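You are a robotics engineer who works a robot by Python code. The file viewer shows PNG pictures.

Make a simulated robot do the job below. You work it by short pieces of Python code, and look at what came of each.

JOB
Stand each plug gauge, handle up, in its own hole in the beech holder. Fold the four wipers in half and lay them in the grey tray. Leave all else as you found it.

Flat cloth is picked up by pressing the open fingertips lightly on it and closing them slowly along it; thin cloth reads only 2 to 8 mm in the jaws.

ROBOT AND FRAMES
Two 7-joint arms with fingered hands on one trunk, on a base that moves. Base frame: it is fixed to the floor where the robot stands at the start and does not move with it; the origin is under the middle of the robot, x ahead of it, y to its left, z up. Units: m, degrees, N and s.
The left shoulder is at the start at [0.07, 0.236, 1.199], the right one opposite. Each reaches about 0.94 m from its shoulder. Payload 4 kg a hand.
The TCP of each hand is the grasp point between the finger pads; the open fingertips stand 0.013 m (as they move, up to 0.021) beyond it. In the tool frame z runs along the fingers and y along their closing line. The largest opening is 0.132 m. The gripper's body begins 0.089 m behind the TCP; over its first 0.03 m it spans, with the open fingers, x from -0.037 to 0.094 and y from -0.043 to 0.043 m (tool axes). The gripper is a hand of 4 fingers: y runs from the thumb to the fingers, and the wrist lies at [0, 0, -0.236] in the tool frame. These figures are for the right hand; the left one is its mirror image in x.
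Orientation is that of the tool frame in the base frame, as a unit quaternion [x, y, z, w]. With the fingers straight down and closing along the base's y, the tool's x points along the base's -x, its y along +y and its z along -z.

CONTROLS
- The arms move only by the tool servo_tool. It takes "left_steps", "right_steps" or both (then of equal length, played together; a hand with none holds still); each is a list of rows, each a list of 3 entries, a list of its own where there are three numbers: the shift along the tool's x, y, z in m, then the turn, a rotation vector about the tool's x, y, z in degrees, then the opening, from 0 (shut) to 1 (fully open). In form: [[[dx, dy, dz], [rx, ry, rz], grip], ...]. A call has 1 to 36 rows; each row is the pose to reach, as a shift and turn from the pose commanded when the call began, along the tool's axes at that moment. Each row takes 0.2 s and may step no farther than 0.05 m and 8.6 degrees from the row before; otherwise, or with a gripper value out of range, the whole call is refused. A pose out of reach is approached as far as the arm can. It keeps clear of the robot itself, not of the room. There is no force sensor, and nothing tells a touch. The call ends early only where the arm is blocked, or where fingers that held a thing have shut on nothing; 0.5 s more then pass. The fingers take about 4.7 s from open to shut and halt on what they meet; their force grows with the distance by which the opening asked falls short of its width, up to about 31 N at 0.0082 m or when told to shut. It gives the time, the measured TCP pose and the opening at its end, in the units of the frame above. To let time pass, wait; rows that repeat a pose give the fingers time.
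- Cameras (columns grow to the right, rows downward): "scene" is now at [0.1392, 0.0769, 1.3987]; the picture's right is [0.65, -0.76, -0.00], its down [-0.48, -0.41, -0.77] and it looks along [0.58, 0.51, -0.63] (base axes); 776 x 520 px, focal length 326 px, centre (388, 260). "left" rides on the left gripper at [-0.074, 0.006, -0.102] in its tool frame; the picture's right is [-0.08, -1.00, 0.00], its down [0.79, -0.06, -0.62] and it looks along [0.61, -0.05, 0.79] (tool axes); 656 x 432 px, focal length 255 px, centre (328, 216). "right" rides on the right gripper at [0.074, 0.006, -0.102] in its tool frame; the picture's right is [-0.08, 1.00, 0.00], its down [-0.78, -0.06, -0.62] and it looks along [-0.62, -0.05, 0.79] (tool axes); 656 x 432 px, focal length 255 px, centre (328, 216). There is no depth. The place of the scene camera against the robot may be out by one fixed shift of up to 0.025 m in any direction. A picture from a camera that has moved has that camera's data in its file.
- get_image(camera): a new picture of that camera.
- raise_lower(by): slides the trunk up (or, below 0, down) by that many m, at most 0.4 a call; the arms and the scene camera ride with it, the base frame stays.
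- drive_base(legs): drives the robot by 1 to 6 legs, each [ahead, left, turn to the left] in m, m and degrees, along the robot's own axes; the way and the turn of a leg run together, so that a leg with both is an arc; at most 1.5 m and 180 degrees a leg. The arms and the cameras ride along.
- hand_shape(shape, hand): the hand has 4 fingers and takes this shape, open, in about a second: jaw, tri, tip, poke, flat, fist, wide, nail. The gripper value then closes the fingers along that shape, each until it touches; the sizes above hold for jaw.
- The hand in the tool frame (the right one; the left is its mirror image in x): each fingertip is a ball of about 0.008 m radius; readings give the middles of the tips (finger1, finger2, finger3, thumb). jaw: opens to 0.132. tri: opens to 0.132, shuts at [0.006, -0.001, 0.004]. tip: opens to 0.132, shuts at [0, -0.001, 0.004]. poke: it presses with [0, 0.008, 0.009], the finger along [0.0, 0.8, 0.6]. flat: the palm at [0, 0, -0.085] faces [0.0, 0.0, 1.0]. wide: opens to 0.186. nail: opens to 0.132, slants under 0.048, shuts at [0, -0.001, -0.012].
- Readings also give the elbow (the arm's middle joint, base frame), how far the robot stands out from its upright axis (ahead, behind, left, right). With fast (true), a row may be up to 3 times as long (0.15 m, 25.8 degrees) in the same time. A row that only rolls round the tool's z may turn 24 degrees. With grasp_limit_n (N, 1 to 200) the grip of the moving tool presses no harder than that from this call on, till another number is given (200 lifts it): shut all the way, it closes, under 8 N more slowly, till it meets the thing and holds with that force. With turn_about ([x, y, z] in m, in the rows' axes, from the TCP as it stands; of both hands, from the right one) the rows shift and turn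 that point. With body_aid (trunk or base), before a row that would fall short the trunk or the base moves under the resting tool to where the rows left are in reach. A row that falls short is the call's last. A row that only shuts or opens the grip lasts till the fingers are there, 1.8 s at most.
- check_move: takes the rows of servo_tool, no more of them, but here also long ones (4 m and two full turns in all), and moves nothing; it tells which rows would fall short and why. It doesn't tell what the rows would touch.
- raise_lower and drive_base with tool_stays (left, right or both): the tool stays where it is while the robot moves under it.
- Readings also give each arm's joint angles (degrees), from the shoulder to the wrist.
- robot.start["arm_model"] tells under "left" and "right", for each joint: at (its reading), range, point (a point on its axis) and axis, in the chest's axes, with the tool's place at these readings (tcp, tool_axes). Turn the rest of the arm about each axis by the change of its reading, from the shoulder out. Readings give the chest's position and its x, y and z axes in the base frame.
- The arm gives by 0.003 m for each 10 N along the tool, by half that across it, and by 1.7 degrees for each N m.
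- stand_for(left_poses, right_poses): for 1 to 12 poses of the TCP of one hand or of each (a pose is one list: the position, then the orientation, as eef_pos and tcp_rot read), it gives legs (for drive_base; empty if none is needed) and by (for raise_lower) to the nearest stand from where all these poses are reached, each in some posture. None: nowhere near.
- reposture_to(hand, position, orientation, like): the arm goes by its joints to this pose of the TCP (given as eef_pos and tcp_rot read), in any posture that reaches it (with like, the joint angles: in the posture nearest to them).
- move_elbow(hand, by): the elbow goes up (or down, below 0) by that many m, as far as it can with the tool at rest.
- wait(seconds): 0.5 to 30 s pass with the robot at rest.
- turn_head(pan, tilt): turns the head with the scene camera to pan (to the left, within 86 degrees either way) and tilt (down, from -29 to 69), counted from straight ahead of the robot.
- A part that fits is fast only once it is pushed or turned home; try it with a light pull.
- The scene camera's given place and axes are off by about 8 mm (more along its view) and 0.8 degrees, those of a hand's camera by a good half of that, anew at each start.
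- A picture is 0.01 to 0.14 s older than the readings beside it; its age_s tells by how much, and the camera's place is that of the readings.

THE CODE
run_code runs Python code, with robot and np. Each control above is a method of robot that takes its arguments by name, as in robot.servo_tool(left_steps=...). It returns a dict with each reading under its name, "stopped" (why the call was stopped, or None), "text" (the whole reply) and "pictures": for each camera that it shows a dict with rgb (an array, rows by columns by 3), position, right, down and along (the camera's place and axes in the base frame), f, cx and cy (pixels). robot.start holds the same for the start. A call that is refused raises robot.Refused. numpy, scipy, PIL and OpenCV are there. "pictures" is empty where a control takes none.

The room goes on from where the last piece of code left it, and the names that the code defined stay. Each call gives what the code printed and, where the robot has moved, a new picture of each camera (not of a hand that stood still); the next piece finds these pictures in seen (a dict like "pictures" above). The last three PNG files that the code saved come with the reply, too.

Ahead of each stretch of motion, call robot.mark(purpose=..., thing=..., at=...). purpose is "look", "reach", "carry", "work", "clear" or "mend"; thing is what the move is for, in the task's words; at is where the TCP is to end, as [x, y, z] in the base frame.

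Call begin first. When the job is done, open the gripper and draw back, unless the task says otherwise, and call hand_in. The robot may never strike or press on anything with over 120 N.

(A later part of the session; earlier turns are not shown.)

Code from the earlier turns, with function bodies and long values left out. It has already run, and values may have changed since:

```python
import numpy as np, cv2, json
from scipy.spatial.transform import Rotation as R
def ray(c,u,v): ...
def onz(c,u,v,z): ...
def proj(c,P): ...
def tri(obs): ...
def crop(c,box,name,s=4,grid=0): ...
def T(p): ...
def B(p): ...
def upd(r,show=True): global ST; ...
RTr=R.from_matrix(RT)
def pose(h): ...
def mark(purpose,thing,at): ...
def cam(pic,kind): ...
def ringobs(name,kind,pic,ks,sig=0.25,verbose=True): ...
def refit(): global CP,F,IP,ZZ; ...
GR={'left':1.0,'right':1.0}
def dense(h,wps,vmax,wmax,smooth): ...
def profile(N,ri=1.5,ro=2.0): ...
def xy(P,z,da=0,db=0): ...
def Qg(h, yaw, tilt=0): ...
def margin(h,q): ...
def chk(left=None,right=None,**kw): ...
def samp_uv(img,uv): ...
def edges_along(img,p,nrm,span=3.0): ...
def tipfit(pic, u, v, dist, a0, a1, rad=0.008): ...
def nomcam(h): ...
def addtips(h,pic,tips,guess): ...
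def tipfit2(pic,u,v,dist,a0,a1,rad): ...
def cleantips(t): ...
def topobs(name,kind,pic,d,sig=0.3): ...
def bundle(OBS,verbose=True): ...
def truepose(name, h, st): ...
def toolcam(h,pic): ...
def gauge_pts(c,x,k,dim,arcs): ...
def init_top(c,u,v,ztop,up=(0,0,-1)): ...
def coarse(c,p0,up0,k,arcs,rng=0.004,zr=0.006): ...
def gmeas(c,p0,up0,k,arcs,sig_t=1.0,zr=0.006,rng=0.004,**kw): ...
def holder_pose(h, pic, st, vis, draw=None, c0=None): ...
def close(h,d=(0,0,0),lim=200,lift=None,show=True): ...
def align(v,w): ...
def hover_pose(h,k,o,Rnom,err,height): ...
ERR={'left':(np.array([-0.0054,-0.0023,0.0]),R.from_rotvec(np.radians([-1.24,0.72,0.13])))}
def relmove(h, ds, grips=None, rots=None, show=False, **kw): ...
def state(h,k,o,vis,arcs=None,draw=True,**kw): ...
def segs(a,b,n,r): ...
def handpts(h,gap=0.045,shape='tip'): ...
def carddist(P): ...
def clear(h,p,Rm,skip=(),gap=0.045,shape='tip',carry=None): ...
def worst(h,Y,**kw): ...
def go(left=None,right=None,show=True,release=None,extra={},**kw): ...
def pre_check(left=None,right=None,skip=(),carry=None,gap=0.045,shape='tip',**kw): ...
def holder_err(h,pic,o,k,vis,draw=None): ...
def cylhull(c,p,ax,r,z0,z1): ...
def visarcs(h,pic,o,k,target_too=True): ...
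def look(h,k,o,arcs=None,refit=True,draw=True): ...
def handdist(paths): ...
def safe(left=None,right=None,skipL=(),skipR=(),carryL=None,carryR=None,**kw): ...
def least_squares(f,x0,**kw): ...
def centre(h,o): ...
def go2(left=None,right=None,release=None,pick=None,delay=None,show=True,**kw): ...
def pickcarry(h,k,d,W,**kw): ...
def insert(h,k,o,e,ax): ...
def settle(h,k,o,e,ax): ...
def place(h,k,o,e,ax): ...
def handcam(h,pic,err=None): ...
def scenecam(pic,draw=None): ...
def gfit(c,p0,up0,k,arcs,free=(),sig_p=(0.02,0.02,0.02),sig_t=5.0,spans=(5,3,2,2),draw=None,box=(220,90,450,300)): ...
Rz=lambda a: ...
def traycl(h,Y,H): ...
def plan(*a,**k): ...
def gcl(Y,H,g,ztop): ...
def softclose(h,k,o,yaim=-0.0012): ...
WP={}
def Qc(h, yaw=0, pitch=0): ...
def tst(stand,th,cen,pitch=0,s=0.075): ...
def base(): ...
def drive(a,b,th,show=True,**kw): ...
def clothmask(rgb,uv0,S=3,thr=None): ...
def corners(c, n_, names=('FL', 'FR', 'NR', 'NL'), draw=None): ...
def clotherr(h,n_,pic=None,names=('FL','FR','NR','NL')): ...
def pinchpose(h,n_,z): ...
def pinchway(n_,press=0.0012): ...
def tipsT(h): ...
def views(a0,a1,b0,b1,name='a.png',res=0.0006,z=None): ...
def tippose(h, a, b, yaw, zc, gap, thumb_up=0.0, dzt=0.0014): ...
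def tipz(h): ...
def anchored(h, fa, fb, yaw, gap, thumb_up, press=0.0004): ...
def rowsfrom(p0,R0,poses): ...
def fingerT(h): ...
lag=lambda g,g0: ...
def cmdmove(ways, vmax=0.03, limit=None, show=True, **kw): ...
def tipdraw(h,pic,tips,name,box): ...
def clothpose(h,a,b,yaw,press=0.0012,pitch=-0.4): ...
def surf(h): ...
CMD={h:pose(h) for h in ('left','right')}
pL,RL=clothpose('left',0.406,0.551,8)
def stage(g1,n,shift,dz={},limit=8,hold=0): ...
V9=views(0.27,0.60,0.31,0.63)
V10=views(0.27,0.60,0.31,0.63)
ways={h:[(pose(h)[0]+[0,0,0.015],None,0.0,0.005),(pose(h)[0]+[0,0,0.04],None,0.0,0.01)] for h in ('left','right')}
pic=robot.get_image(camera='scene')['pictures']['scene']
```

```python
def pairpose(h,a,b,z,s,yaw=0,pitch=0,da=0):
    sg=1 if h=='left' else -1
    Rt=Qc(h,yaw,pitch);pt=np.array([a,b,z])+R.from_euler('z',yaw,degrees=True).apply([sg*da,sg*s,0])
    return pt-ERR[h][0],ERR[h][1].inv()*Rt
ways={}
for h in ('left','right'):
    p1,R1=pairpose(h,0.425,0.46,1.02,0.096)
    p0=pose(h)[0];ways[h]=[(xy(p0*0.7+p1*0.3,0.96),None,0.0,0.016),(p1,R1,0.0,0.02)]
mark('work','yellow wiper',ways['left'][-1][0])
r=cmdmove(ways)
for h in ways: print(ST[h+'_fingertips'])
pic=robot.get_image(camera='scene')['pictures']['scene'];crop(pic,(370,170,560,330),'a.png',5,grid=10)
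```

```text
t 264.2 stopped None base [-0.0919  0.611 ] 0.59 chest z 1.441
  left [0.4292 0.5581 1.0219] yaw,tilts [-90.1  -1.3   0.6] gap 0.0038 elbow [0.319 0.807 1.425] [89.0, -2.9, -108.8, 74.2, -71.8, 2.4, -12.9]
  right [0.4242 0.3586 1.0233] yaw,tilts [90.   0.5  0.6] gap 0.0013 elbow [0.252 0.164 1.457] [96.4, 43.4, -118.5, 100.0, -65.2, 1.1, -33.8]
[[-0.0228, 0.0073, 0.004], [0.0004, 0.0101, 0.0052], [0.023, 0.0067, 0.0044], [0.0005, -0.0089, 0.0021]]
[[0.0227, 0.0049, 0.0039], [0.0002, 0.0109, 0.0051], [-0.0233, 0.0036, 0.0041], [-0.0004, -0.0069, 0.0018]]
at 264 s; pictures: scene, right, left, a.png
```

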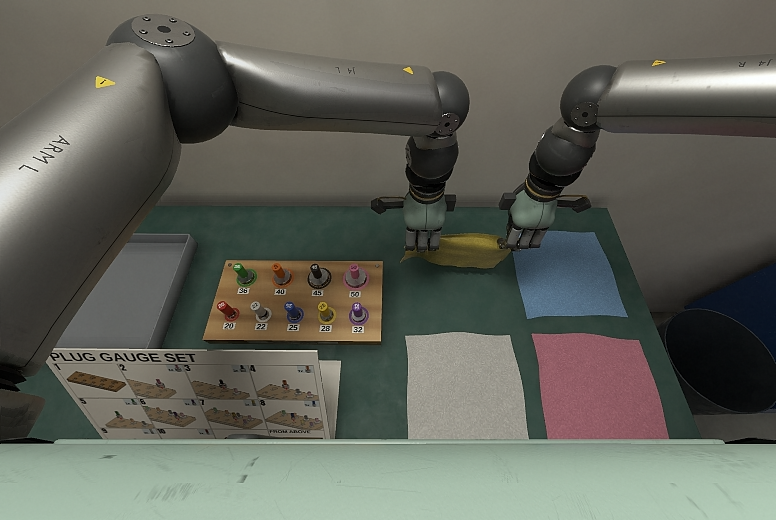

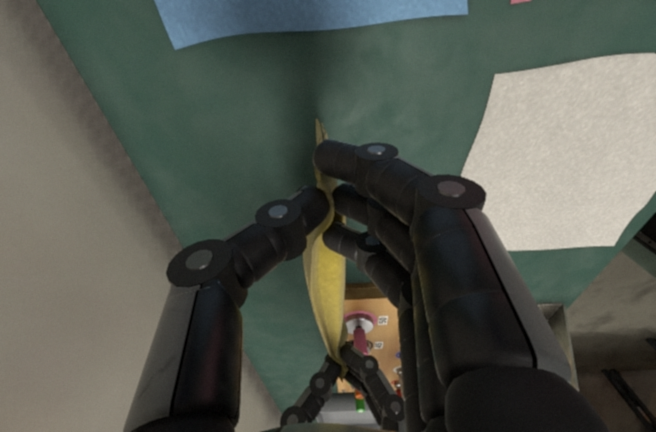

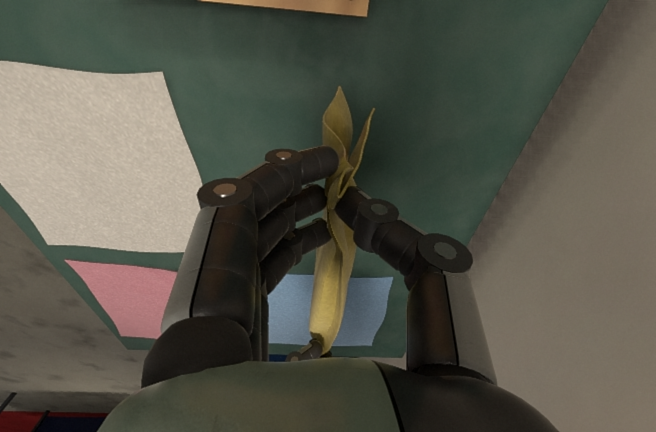

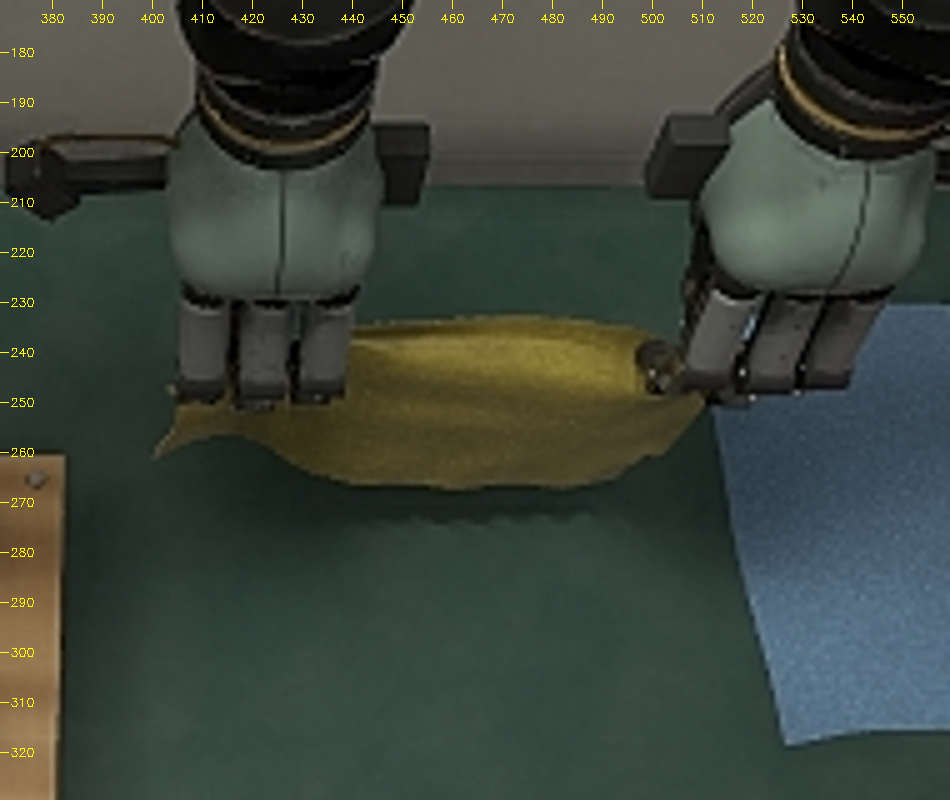

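```python
TRS=(-0.10,1.04,15.0)     # stand at the tray
def torel(stand_to,a,b,yaw):
    # where the pair must be now, so that after the drive it is at (a,b,yaw)
    p,hd=base();d=R.from_euler('z',hd-stand_to[2],degrees=True).apply([a-stand_to[0],b-stand_to[1],0])
    return p[0]+d[0],p[1]+d[1],yaw+hd-stand_to[2]
a1,b1,y1=torel(TRS,0.485,1.2815,0);print(a1,b1,y1)
ways={h:[(*pairpose(h,0.47,0.53,1.055,0.096,y1*0.3),0.0),(*pairpose(h,a1,b1,1.06,0.096,y1),0.0)] for h in ('left','right')}
ok=safe(**ways,vmax=0.032)
if ok:
    mark('carry','yellow wiper',[0.485,1.2815,1.06])
    r=cmdmove(ways,vmax=0.032)
    if not r['stopped']:
        drive(*TRS);CMD={h:pose(h) for h in ('left','right')}
```

```text
0.534784226901672 0.699300343433723 -14.413194310990667
rows 11 every row is in reach {'left': {'wall': 36}, 'right': {}} hands 103.0
t 268.8 stopped None base [-0.0919  0.611 ] 0.59 chest z 1.4422
  left [0.5638 0.7941 1.0621] yaw,tilts [-104.9   -1.5    0.8] gap 0.0038 elbow [0.312 0.925 1.467] [96.7, 16.2, -119.4, 62.8, -67.3, 16.1, -56.8]
  right [0.5104 0.6013 1.0628] yaw,tilts [75.3  0.4  0.7] gap 0.0013 elbow [0.326 0.389 1.452] [93.3, 4.0, -110.1, 64.6, -72.8, 11.9, -12.8]
t 272.2 stopped None base [-0.1035  1.0469] 14.69 chest z 1.4421
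  left [0.4921 1.3828 1.0614] yaw,tilts [-90.7  -1.4   0.9] gap 0.0038 elbow [0.216 1.448 1.466] [96.6, 16.3, -119.3, 62.8, -67.2, 16.2, -56.9]
  right [0.4872 1.1822 1.0627] yaw,tilts [89.5  0.6  0.4] gap 0.0013 elbow [0.362 0.93  1.452] [93.3, 4.1, -110.1, 64.8, -72.8, 11.8, -12.7]
at 272 s; pictures: scene, right, left
```

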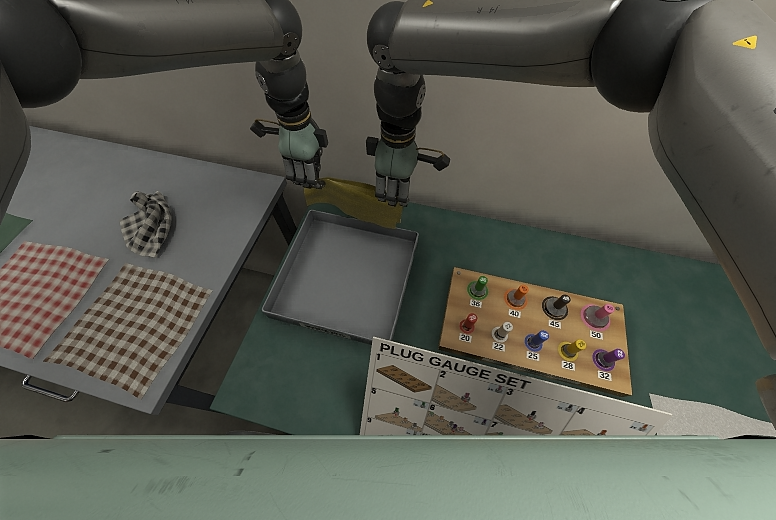

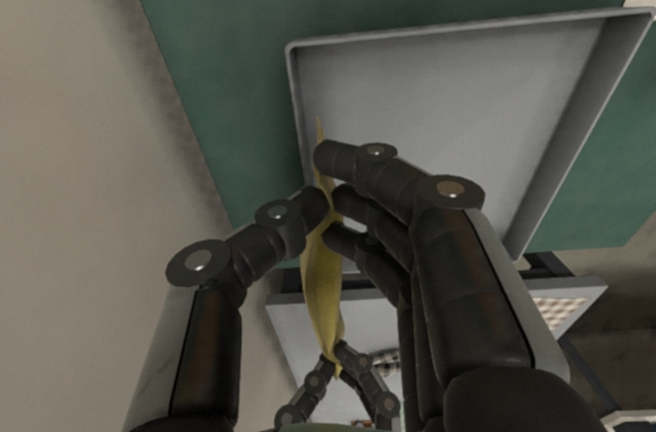

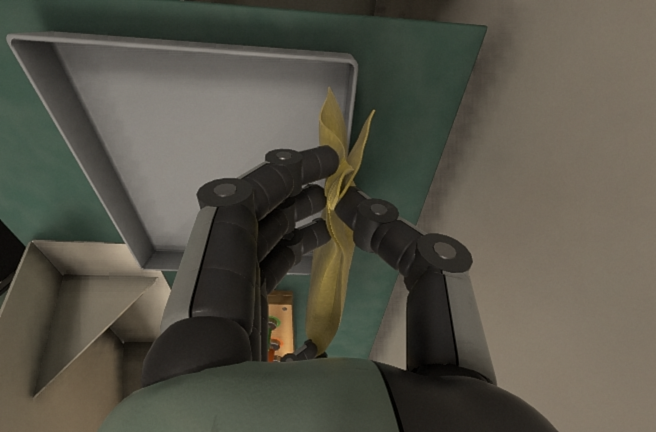

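```python
V11=views(0.19,0.56,1.10,1.47,z=0.9055,res=0.0007)
crop(V11['scene'],(255,160,435,350),'b.png',5.5,grid=10)
cL,cR=handcam('left',V11['left']),handcam('right',V11['right']);cS=cam(V11['scene'],'scene')
for nm,c_,uv in (('L NL',cL,(6,34)),('L FL',cL,(358,56)),('L NR',cL,(141,268)),('R FR',cR,(285,43)),('R NR',cR,(657,8)),('R NL',cR,(524,262))): print(nm,T(onz(c_,*uv,0.9055)).round(4))
```

```text
L NL [0.2075 1.431  0.9055]
L FL [0.5072 1.4359 0.9055]
L NR [0.2097 1.1337 0.9055]
R FR [0.5157 1.1306 0.9055]
R NR [0.2219 1.1315 0.9055]
R NL [0.2108 1.4265 0.9055]
at 272 s; pictures: a.png, b.png
```

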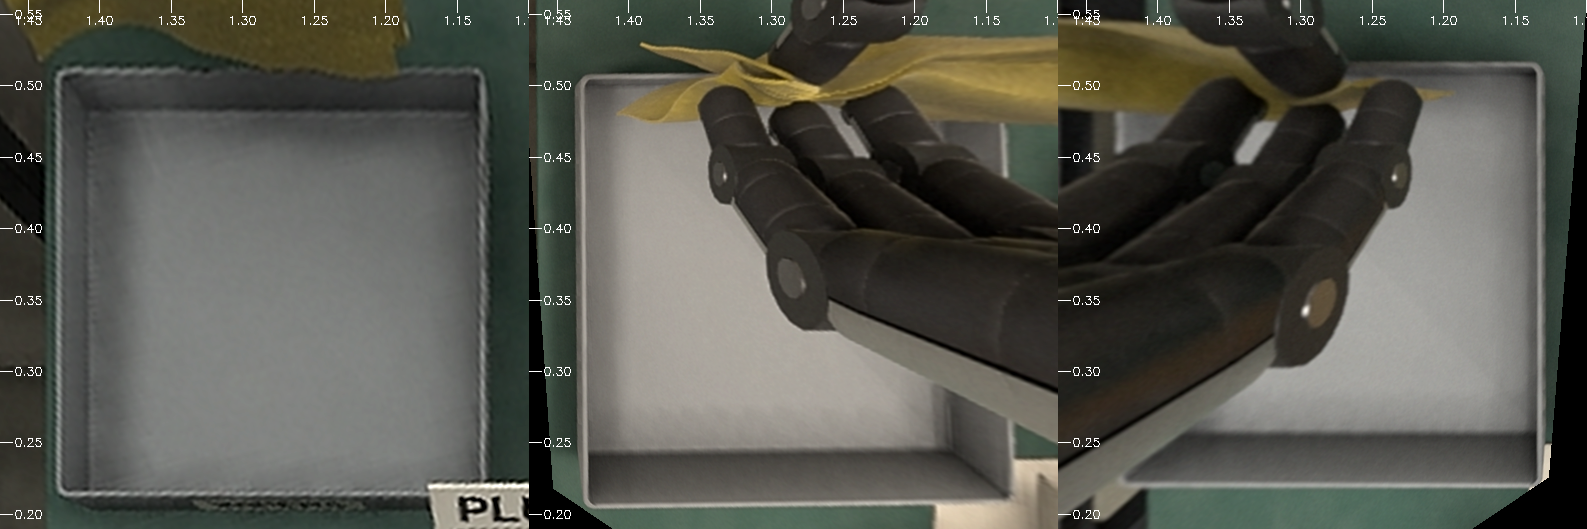

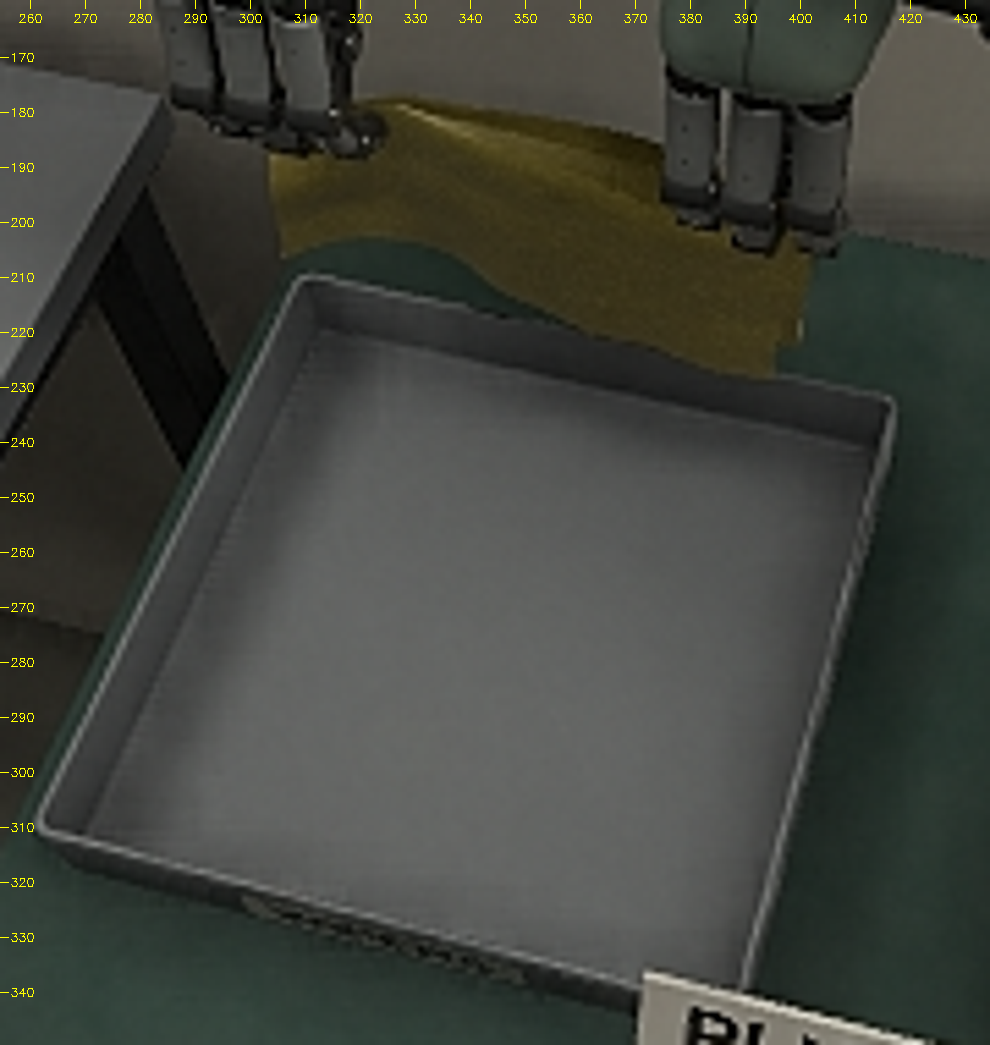

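```python
TRAY={'NL':(0.2155,1.430),'FL':(0.5135,1.431),'NR':(0.216,1.1325),'FR':(0.514,1.1335)}
def fiterr(h,pic,Pw,uv,sp=(0.006,0.006,0.002)):
    Pw=np.array(Pw);uv=np.array(uv,float);x0=np.r_[ERR[h][0],ERR[h][1].as_rotvec()]
    def f(x): return np.r_[(proj(handcam(h,pic,(x[:3],R.from_rotvec(x[3:]))),Pw)-uv).ravel()/1.2,(x[:3]-x0[:3])/sp,(x[3:]-x0[3:])/np.radians(0.7)]
    s=least_squares(f,x0,loss='soft_l1',x_scale=0.001);x=s.x
    print(h,'true-told',(x[:3]*1000).round(1),np.degrees(x[3:]).round(2),'res px',(s.fun[:uv.size]*1.2).round(1))
    ERR[h]=(x[:3],R.from_rotvec(x[3:]))
EW=dict(ERR)
tp=lambda k:B([*TRAY[k],0.9055])
fiterr('left',V11['left'],[tp('NL'),tp('FL'),tp('NR')],[(6,34),(358,56),(141,268)])
fiterr('right',V11['right'],[tp('FR'),tp('NR'),tp('NL')],[(285,43),(657,8),(524,262)])
ET=dict(ERR)
cL,cR=handcam('left',V11['left']),handcam('right',V11['right'])
for nm,obs in (('near-left',[(cS,306,207),(cL,329.5,87)]),('near-right',[(cS,396,229),(cR,317,117)]),('far-right',[(cS,400.5,222.5),(cR,317,121)])):
    P,res=tri(obs);print(nm,T(P).round(4),res)
for h in ('left','right'): print(h,fingerT(h)[[1,3]].mean(0).round(4))
def ona(c_,u,v,a):
    d=RTr.inv().apply(ray(c_,u,v));p=T(c_['position']);return p+d*(a-p[0])/d[0]
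for uv in ((322,203),(338,207),(350,216),(370,222),(385,227)): print(uv,ona(cS,*uv,0.485).round(4))
```

```text
left true-told [ 1.4 -6.  -2.2] [-0.68  1.31 -0.3 ] res px [-0.1 -0.9 -0.3  0.7  1.   0.5]
right true-told [ 0.4  9.5 -1.6] [-0.97  0.13  0.34] res px [ 0.3  0.8  0.4 -0.8 -6.2  0.5]
near-left [0.4868 1.4164 0.9525] [array([ 1.1, -0.7]), array([-2.9, -3.5])]
near-right [0.4927 1.1873 0.9281] [array([-0.2, -0.1]), array([ 0.1, -0.8])]
far-right [0.491  1.1782 0.9626] [array([-1. , -0.6]), array([ 0.4, -4. ])]
left [0.4928 1.3764 1.0555]
right [0.4856 1.1918 1.0577]
(322, 203) [0.485  1.3703 0.9815]
(338, 207) [0.485  1.3297 0.9788]
(350, 216) [0.485  1.3023 0.9525]
(370, 222) [0.485  1.2512 0.9451]
(385, 227) [0.485  1.213  0.9374]
at 272 s; pictures: none, as the robot has not moved
```

```python
def tipto(h,a,b,z_,pitch=0,yaw=0):
    Rt=Qc(h,yaw,pitch);pt=np.array([a,b,z_])-Rt.apply([0,0.001,0.0035])
    return pt-ERR[h][0],ERR[h][1].inv()*Rt
ways={'left':[(*tipto('left',0.488,1.368,0.975),0.0,0.025),(*tipto('left',0.445,1.368,0.925,12),0.0,0.014)],
      'right':[(*tipto('right',0.490,1.179,0.997),0.0,0.02),(*tipto('right',0.432,1.179,0.937,12),0.0,0.016)]}
ok=safe(**ways,vmax=0.03)
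if ok:
    mark('carry','yellow wiper',[0.385,1.275,0.885])
    r=cmdmove(ways)
    pic=robot.get_image(camera='scene')['pictures']['scene'];crop(pic,(255,170,435,350),'a.png',5)
```

```text
rows 10 every row is in reach {'left': {}, 'right': {}} hands 106.0
t 275.1 stopped None base [-0.1034  1.0469] 14.69 chest z 1.4421
  left [0.4437 1.3726 0.9308] yaw,tilts [-89.9 -13.4   0.8] gap 0.0038 elbow [0.176 1.506 1.394] [84.0, 27.9, -119.8, 81.7, -47.0, -10.2, -50.8]
  right [0.4315 1.1688 0.9423] yaw,tilts [ 89.8 -12.3   1. ] gap 0.0013 elbow [0.361 0.911 1.382] [82.2, 6.9, -115.2, 81.6, -62.0, -16.5, 0.5]
at 275 s; pictures: scene, right, left, a.png
```

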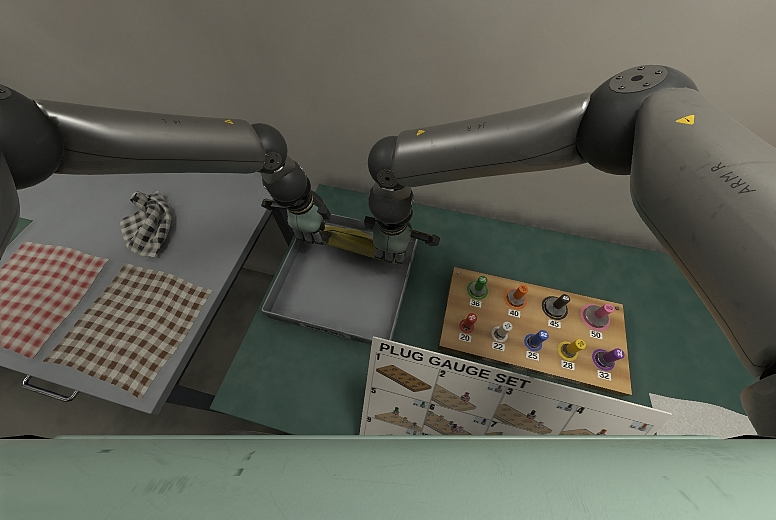

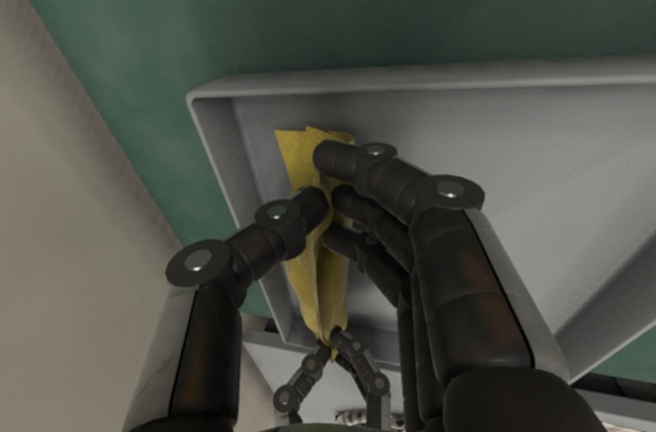

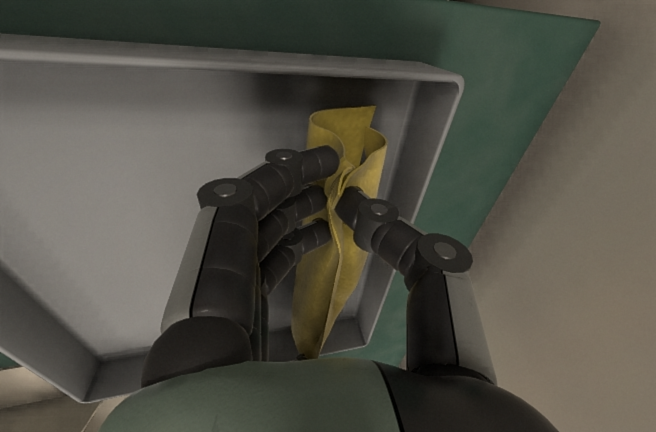

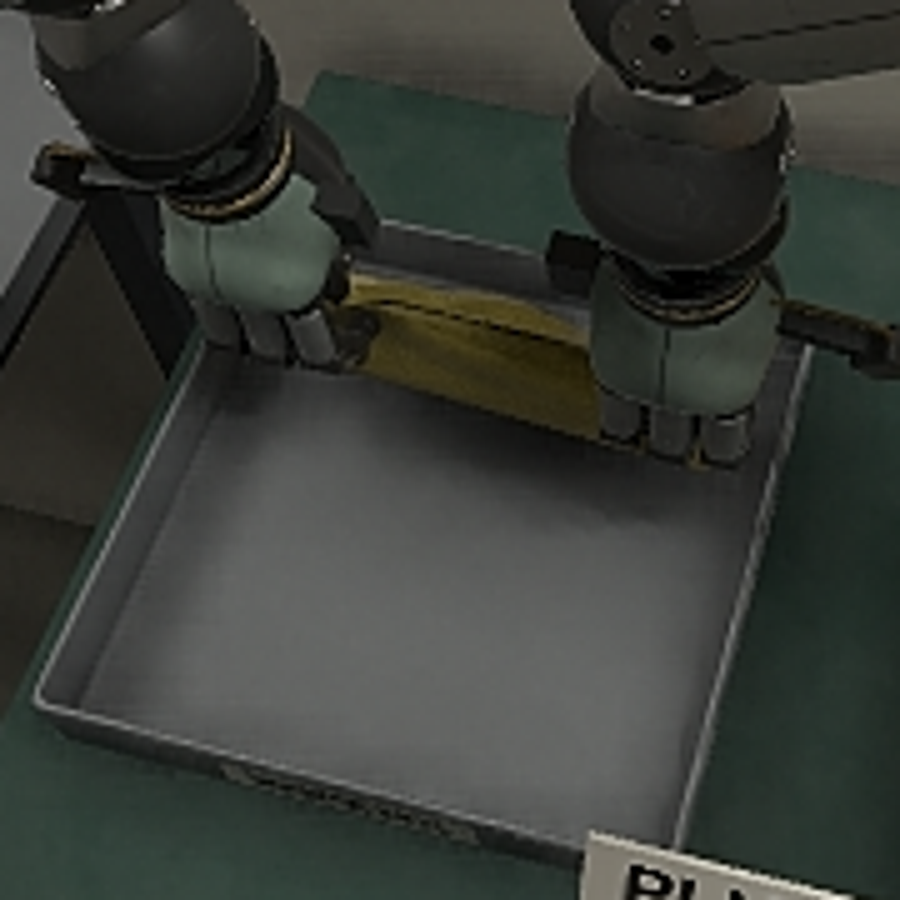

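```python
ways={'left':[(*tipto('left',0.405,1.371,0.905,20),0.0,0.014),(*tipto('left',0.385,1.372,0.882,27),0.0,0.009)],
      'right':[(*tipto('right',0.388,1.183,0.908,20),0.0,0.016),(*tipto('right',0.367,1.184,0.882,27),0.0,0.01)]}
ok=safe(**ways,vmax=0.03)
if ok:
    r=cmdmove(ways)
    V12=views(0.19,0.56,1.10,1.47,z=0.867,res=0.0007)
    crop(V12['left'],(250,80,520,400),'b.png',3);crop(V12['right'],(130,80,400,400),'c.png',3)
```

```text
rows 9 every row is in reach {'left': {}, 'right': {}} hands 110.0
t 278.1 stopped None base [-0.1034  1.0469] 14.69 chest z 1.4418
  left [0.3835 1.3777 0.888 ] yaw,tilts [-89.7 -28.4   1. ] gap 0.0037 elbow [0.11  1.56  1.354] [75.3, 40.8, -123.8, 98.3, -22.6, -34.0, -61.4]
  right [0.3658 1.1745 0.887 ] yaw,tilts [ 89.7 -27.1   0.8] gap 0.0013 elbow [0.334 0.958 1.332] [74.4, -2.2, -123.4, 86.6, -63.8, -40.3, 18.0]
at 278 s; pictures: scene, right, left, a.png, b.png, c.png
```

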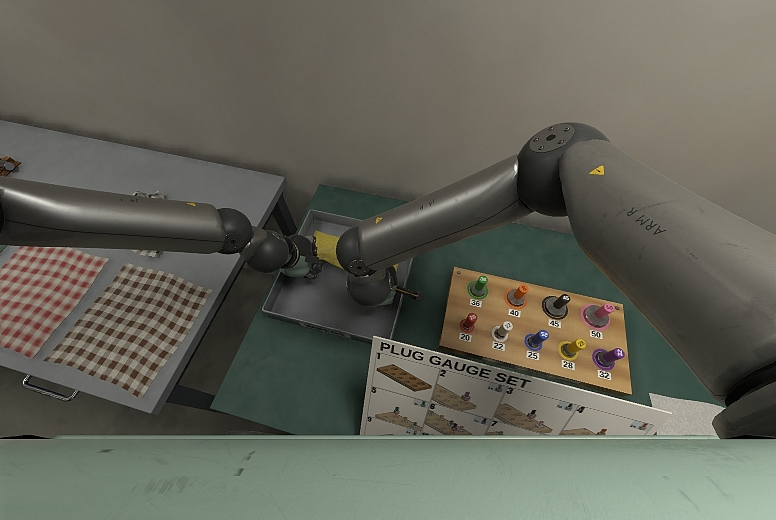

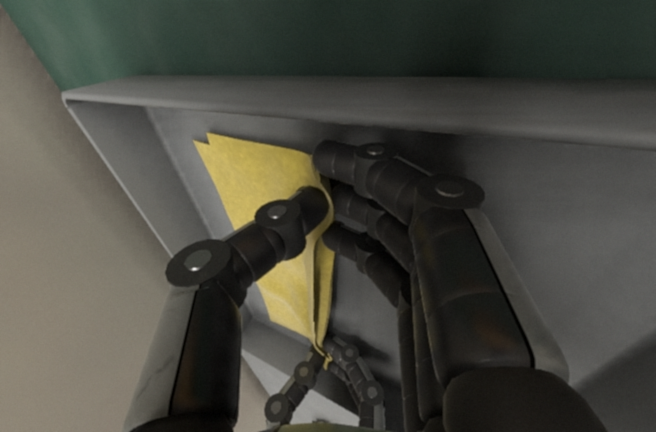

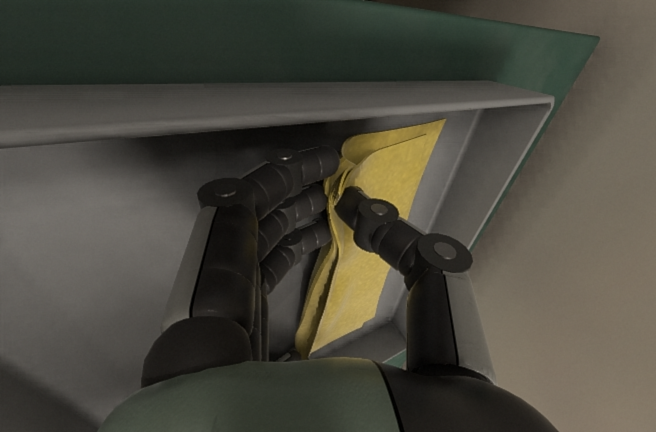

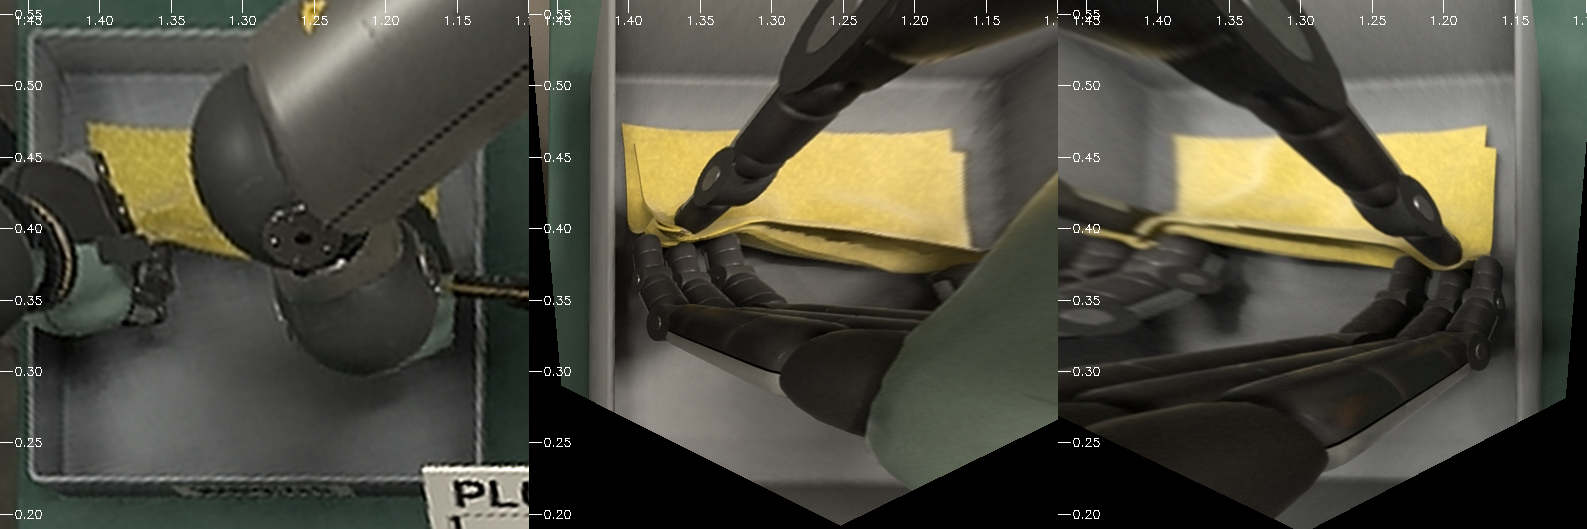

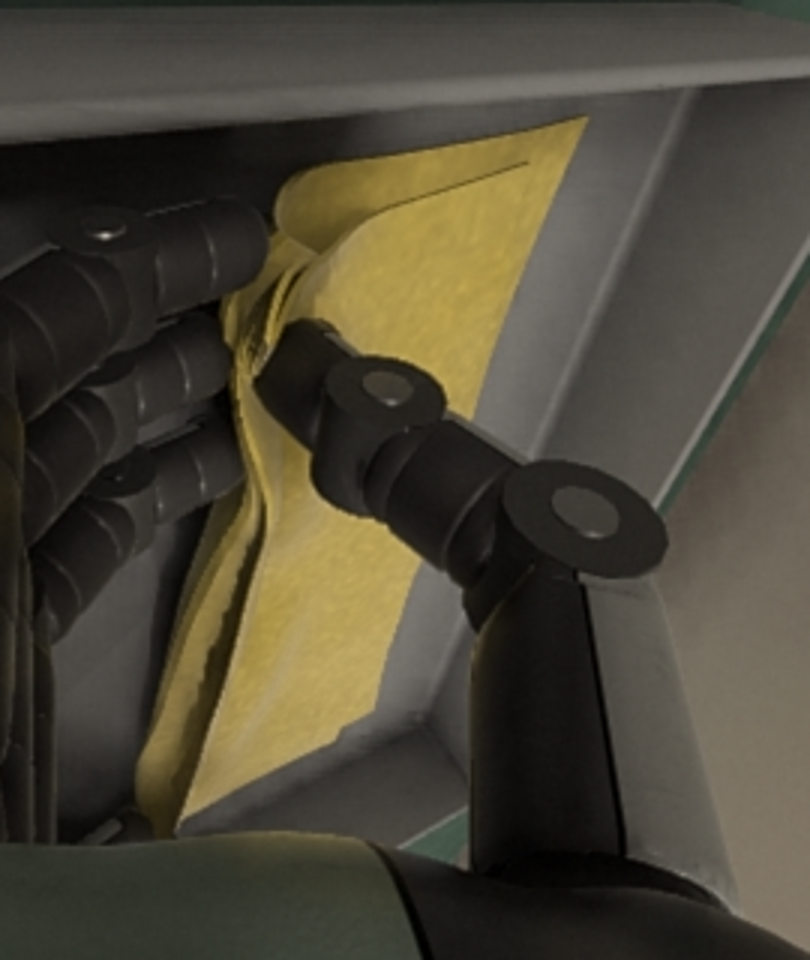

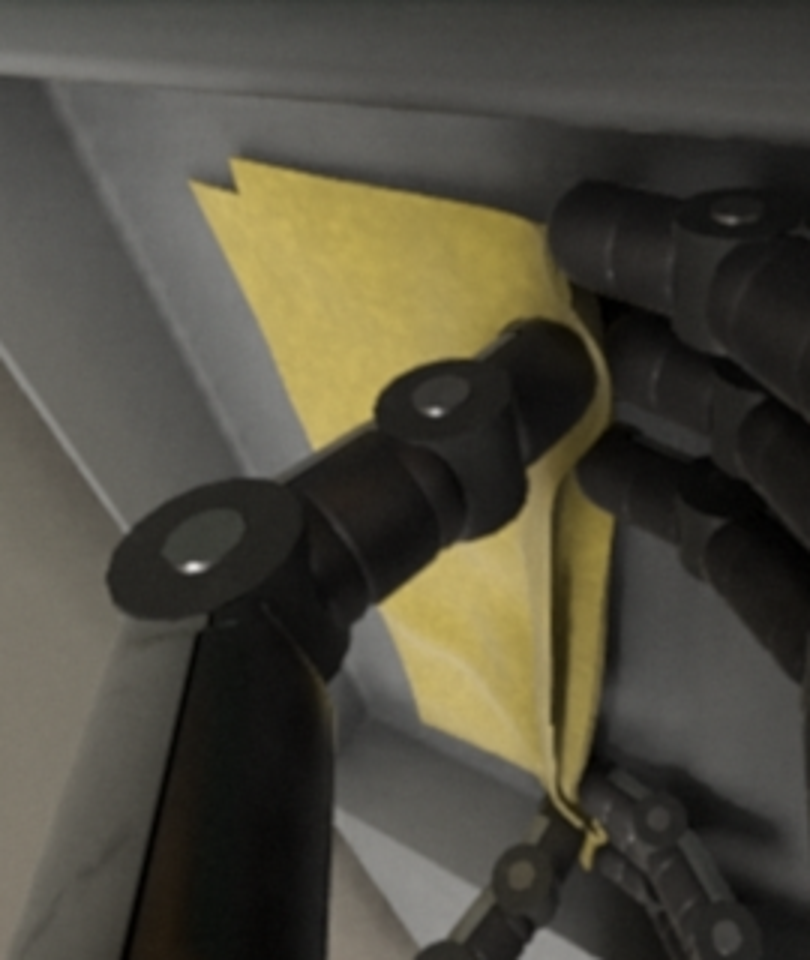

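```python
def release_lay(sg=1,up=0.075,gap=0.056):
    # sg=+1: the fingers lead (laid toward the robot); -1: the thumb leads
    st={}
    for h in ('left','right'):
        p0,R0=CMD[h];P=[]
        for f in (0,0.1,0.25,0.4,0.55,0.7,0.85,1.0): P.append((p0+np.array([-sg*0.018,0,0.009])*f,R0,gap/.132))
        for d in ((0.004,0.006),(0.012,0.022),(0.02,0.045),(0.025,0.066),(0.026,up)): P.append((p0+[-sg*(0.018+d[0]),0,0.009+d[1]],R0,gap/.132))
        st[h+'_steps']=rowsfrom(p0,R0,P);CMD[h]=P[-1][:2];GR[h]=gap/.132
    r=robot.servo_tool(**st);upd(r);return r
mark('clear','yellow wiper',CMD['left'][0]+[-0.044,0,0.084])
r=release_lay()
V13=views(0.19,0.56,1.10,1.47,z=0.867,res=0.0007)
crop(V13['left'],(250,60,560,400),'b.png',3);crop(V13['right'],(110,60,420,400),'c.png',3)
```

```text
t 282.2 stopped None base [-0.1034  1.0469] 14.69 chest z 1.4431
  left [0.3395 1.3772 0.9723] yaw,tilts [-89.5 -28.4   1.1] gap 0.0563 elbow [0.07  1.596 1.401] [83.7, 50.8, -121.8, 116.8, -34.0, -39.1, -55.2]
  right [0.3221 1.1738 0.9714] yaw,tilts [ 89.6 -27.2   0.8] gap 0.0554 elbow [0.338 0.986 1.399] [85.3, -6.4, -121.6, 102.7, -76.7, -34.1, 39.3]
at 282 s; pictures: scene, right, left, a.png, b.png, c.png
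```

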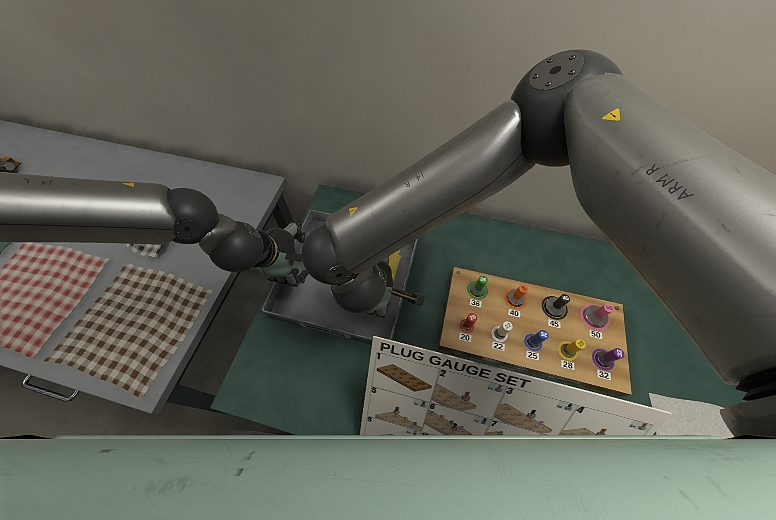

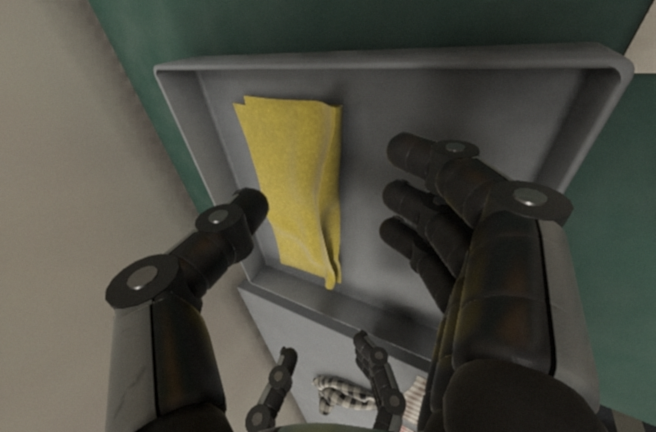

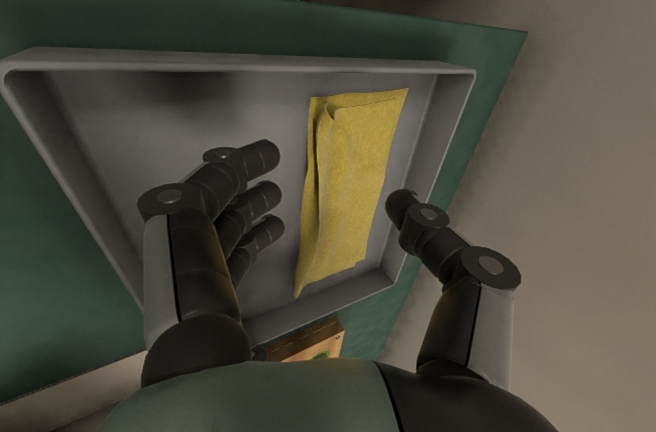

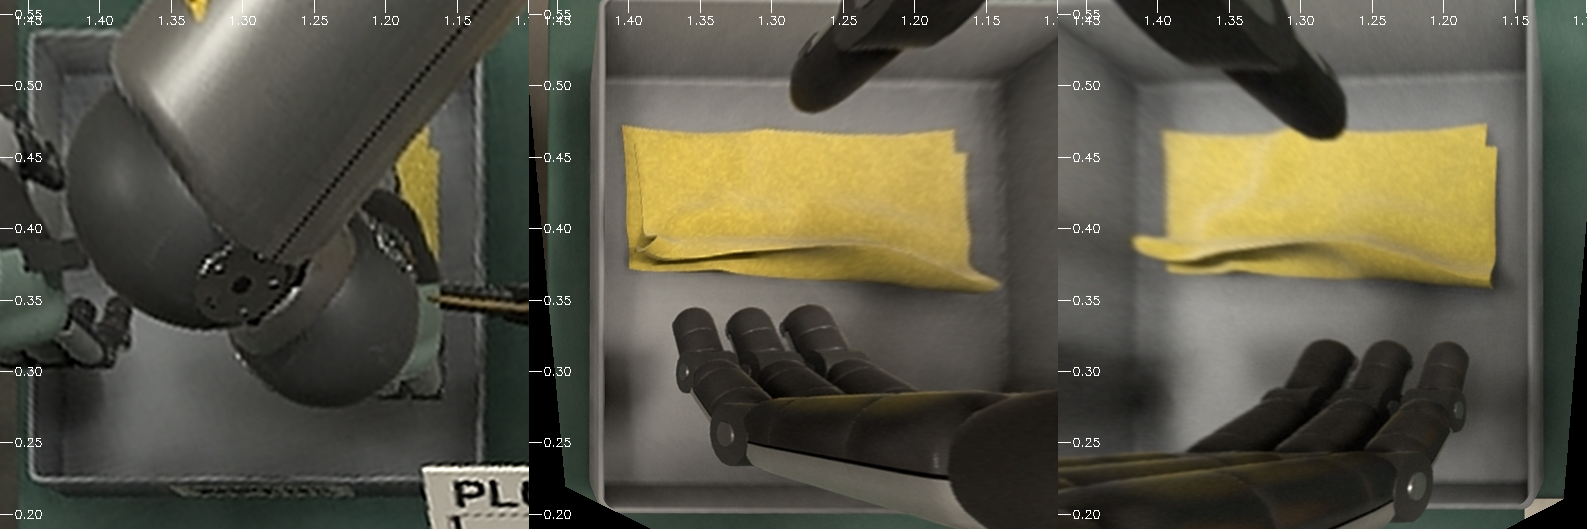

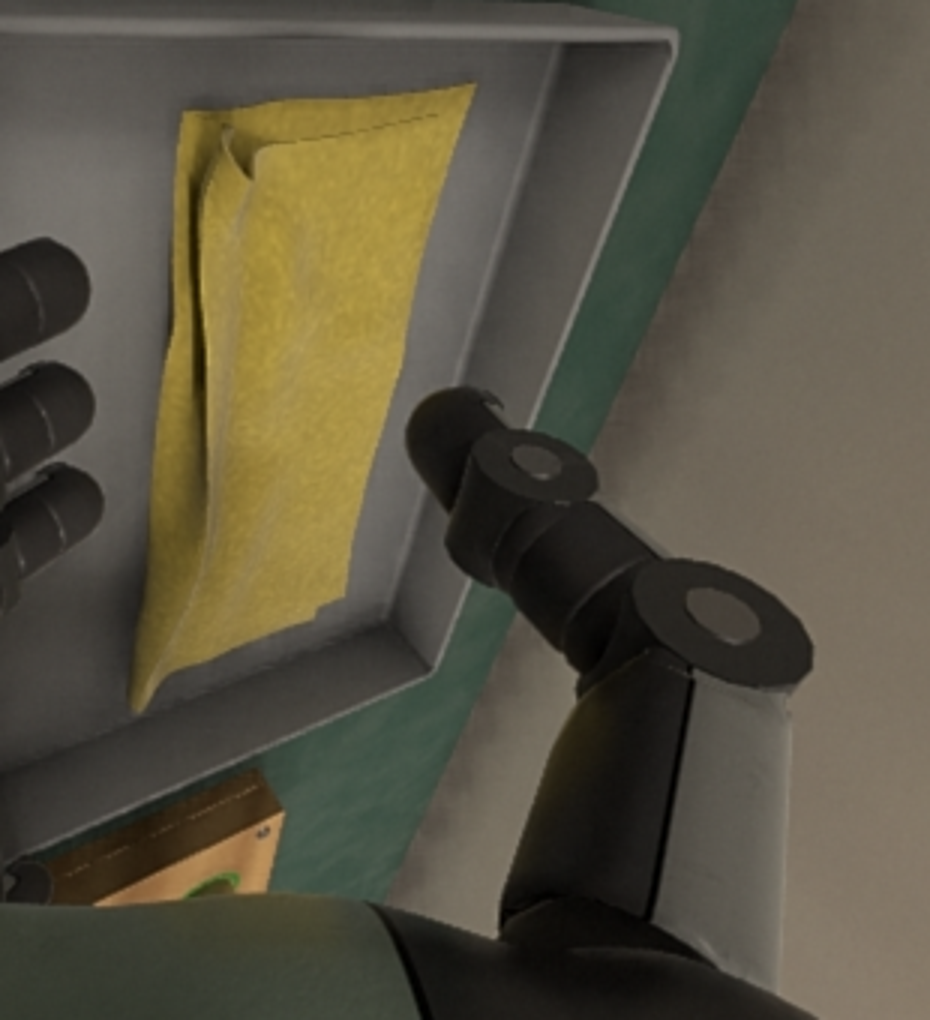

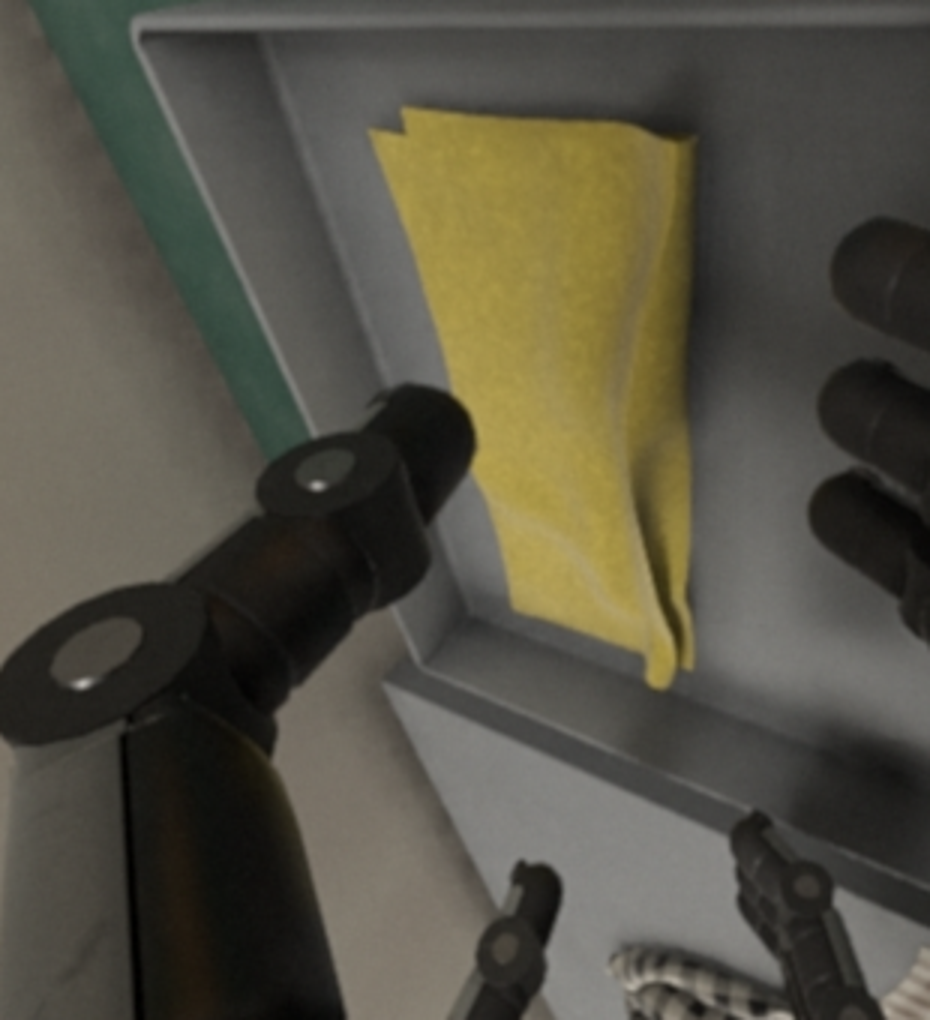

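```python
SP=0.092;GC=0.066/.132
ERR.update(EW)
def goto_wiper(n_,stand,via=None,zz=1.0):
    cen,yw=WP[n_];a1,b1,y1=torel(stand,cen[0],cen[1],yw);print(a1,b1,y1)
    ways={}
    for h in ('left','right'):
        p,Rm=pose(h);ways[h]=(via(h) if via else [])+[(*pairpose(h,a1,b1,zz,SP,y1),GC)]
    return ways
SB=(-0.10,0.42,-15.0)
ways=goto_wiper('b',SB,via=lambda h:[(pose(h)[0]+[0.05,-0.03,0.025],Qc(h,6,16),GC)])
ok=safe(**ways,vmax=0.044)
if ok:
    mark('reach','blue wiper',xy(WP['b'][0],1.0))
    cmdmove(ways,vmax=0.044);drive(*SB);CMD={h:pose(h) for h in ('left','right')}
    for h in ('left','right'): clotherr(h,'b')
```

```text
0.4784905480811174 1.1037935187159238 31.467293333246765
rows 8 every row is in reach {'left': {}, 'right': {}} hands 95.0
t 285.2 stopped None base [-0.1034  1.0469] 14.69 chest z 1.4431
  left [0.435  1.1823 1.0017] yaw,tilts [-58.7  -1.5   0.5] gap 0.0653 elbow [0.24  1.379 1.399] [84.1, 4.8, -105.0, 72.5, -73.0, -2.9, -5.2]
  right [0.5267 1.0188 1.0025] yaw,tilts [121.4   0.5   0.6] gap 0.0658 elbow [0.373 0.815 1.459] [96.0, 22.4, -126.6, 77.6, -56.8, 12.8, -49.4]
t 289.4 stopped None base [-0.0936  0.422 ] -14.71 chest z 1.4431
  left [0.4397 0.2794 1.0022] yaw,tilts [-88.   -1.7   0.1] gap 0.0653 elbow [0.365 0.545 1.4  ] [84.2, 4.6, -105.0, 72.2, -73.2, -2.7, -5.2]
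  right [0.4391 0.0912 1.0023] yaw,tilts [92.   0.1  0.8] gap 0.0658 elbow [ 0.207 -0.01   1.459] [96.0, 22.4, -126.6, 77.6, -56.7, 12.8, -49.4]
left ['FL', 'FR', 'NL'] true-told [-2.6 -2.1 -2.6] [-0.84  1.43  0.14] res px [ 0.  -0.1 -0.2  0.1  0.1  0.1]
right ['FL', 'FR', 'NR', 'NL'] true-told [ 1.1  5.1 -1.8] [-0.99 -1.06  0.05] res px [-0.1  0.  -0.2 -0.2 -0.1  0.5 11.  -0.4]
at 289 s; pictures: scene, right, left
```

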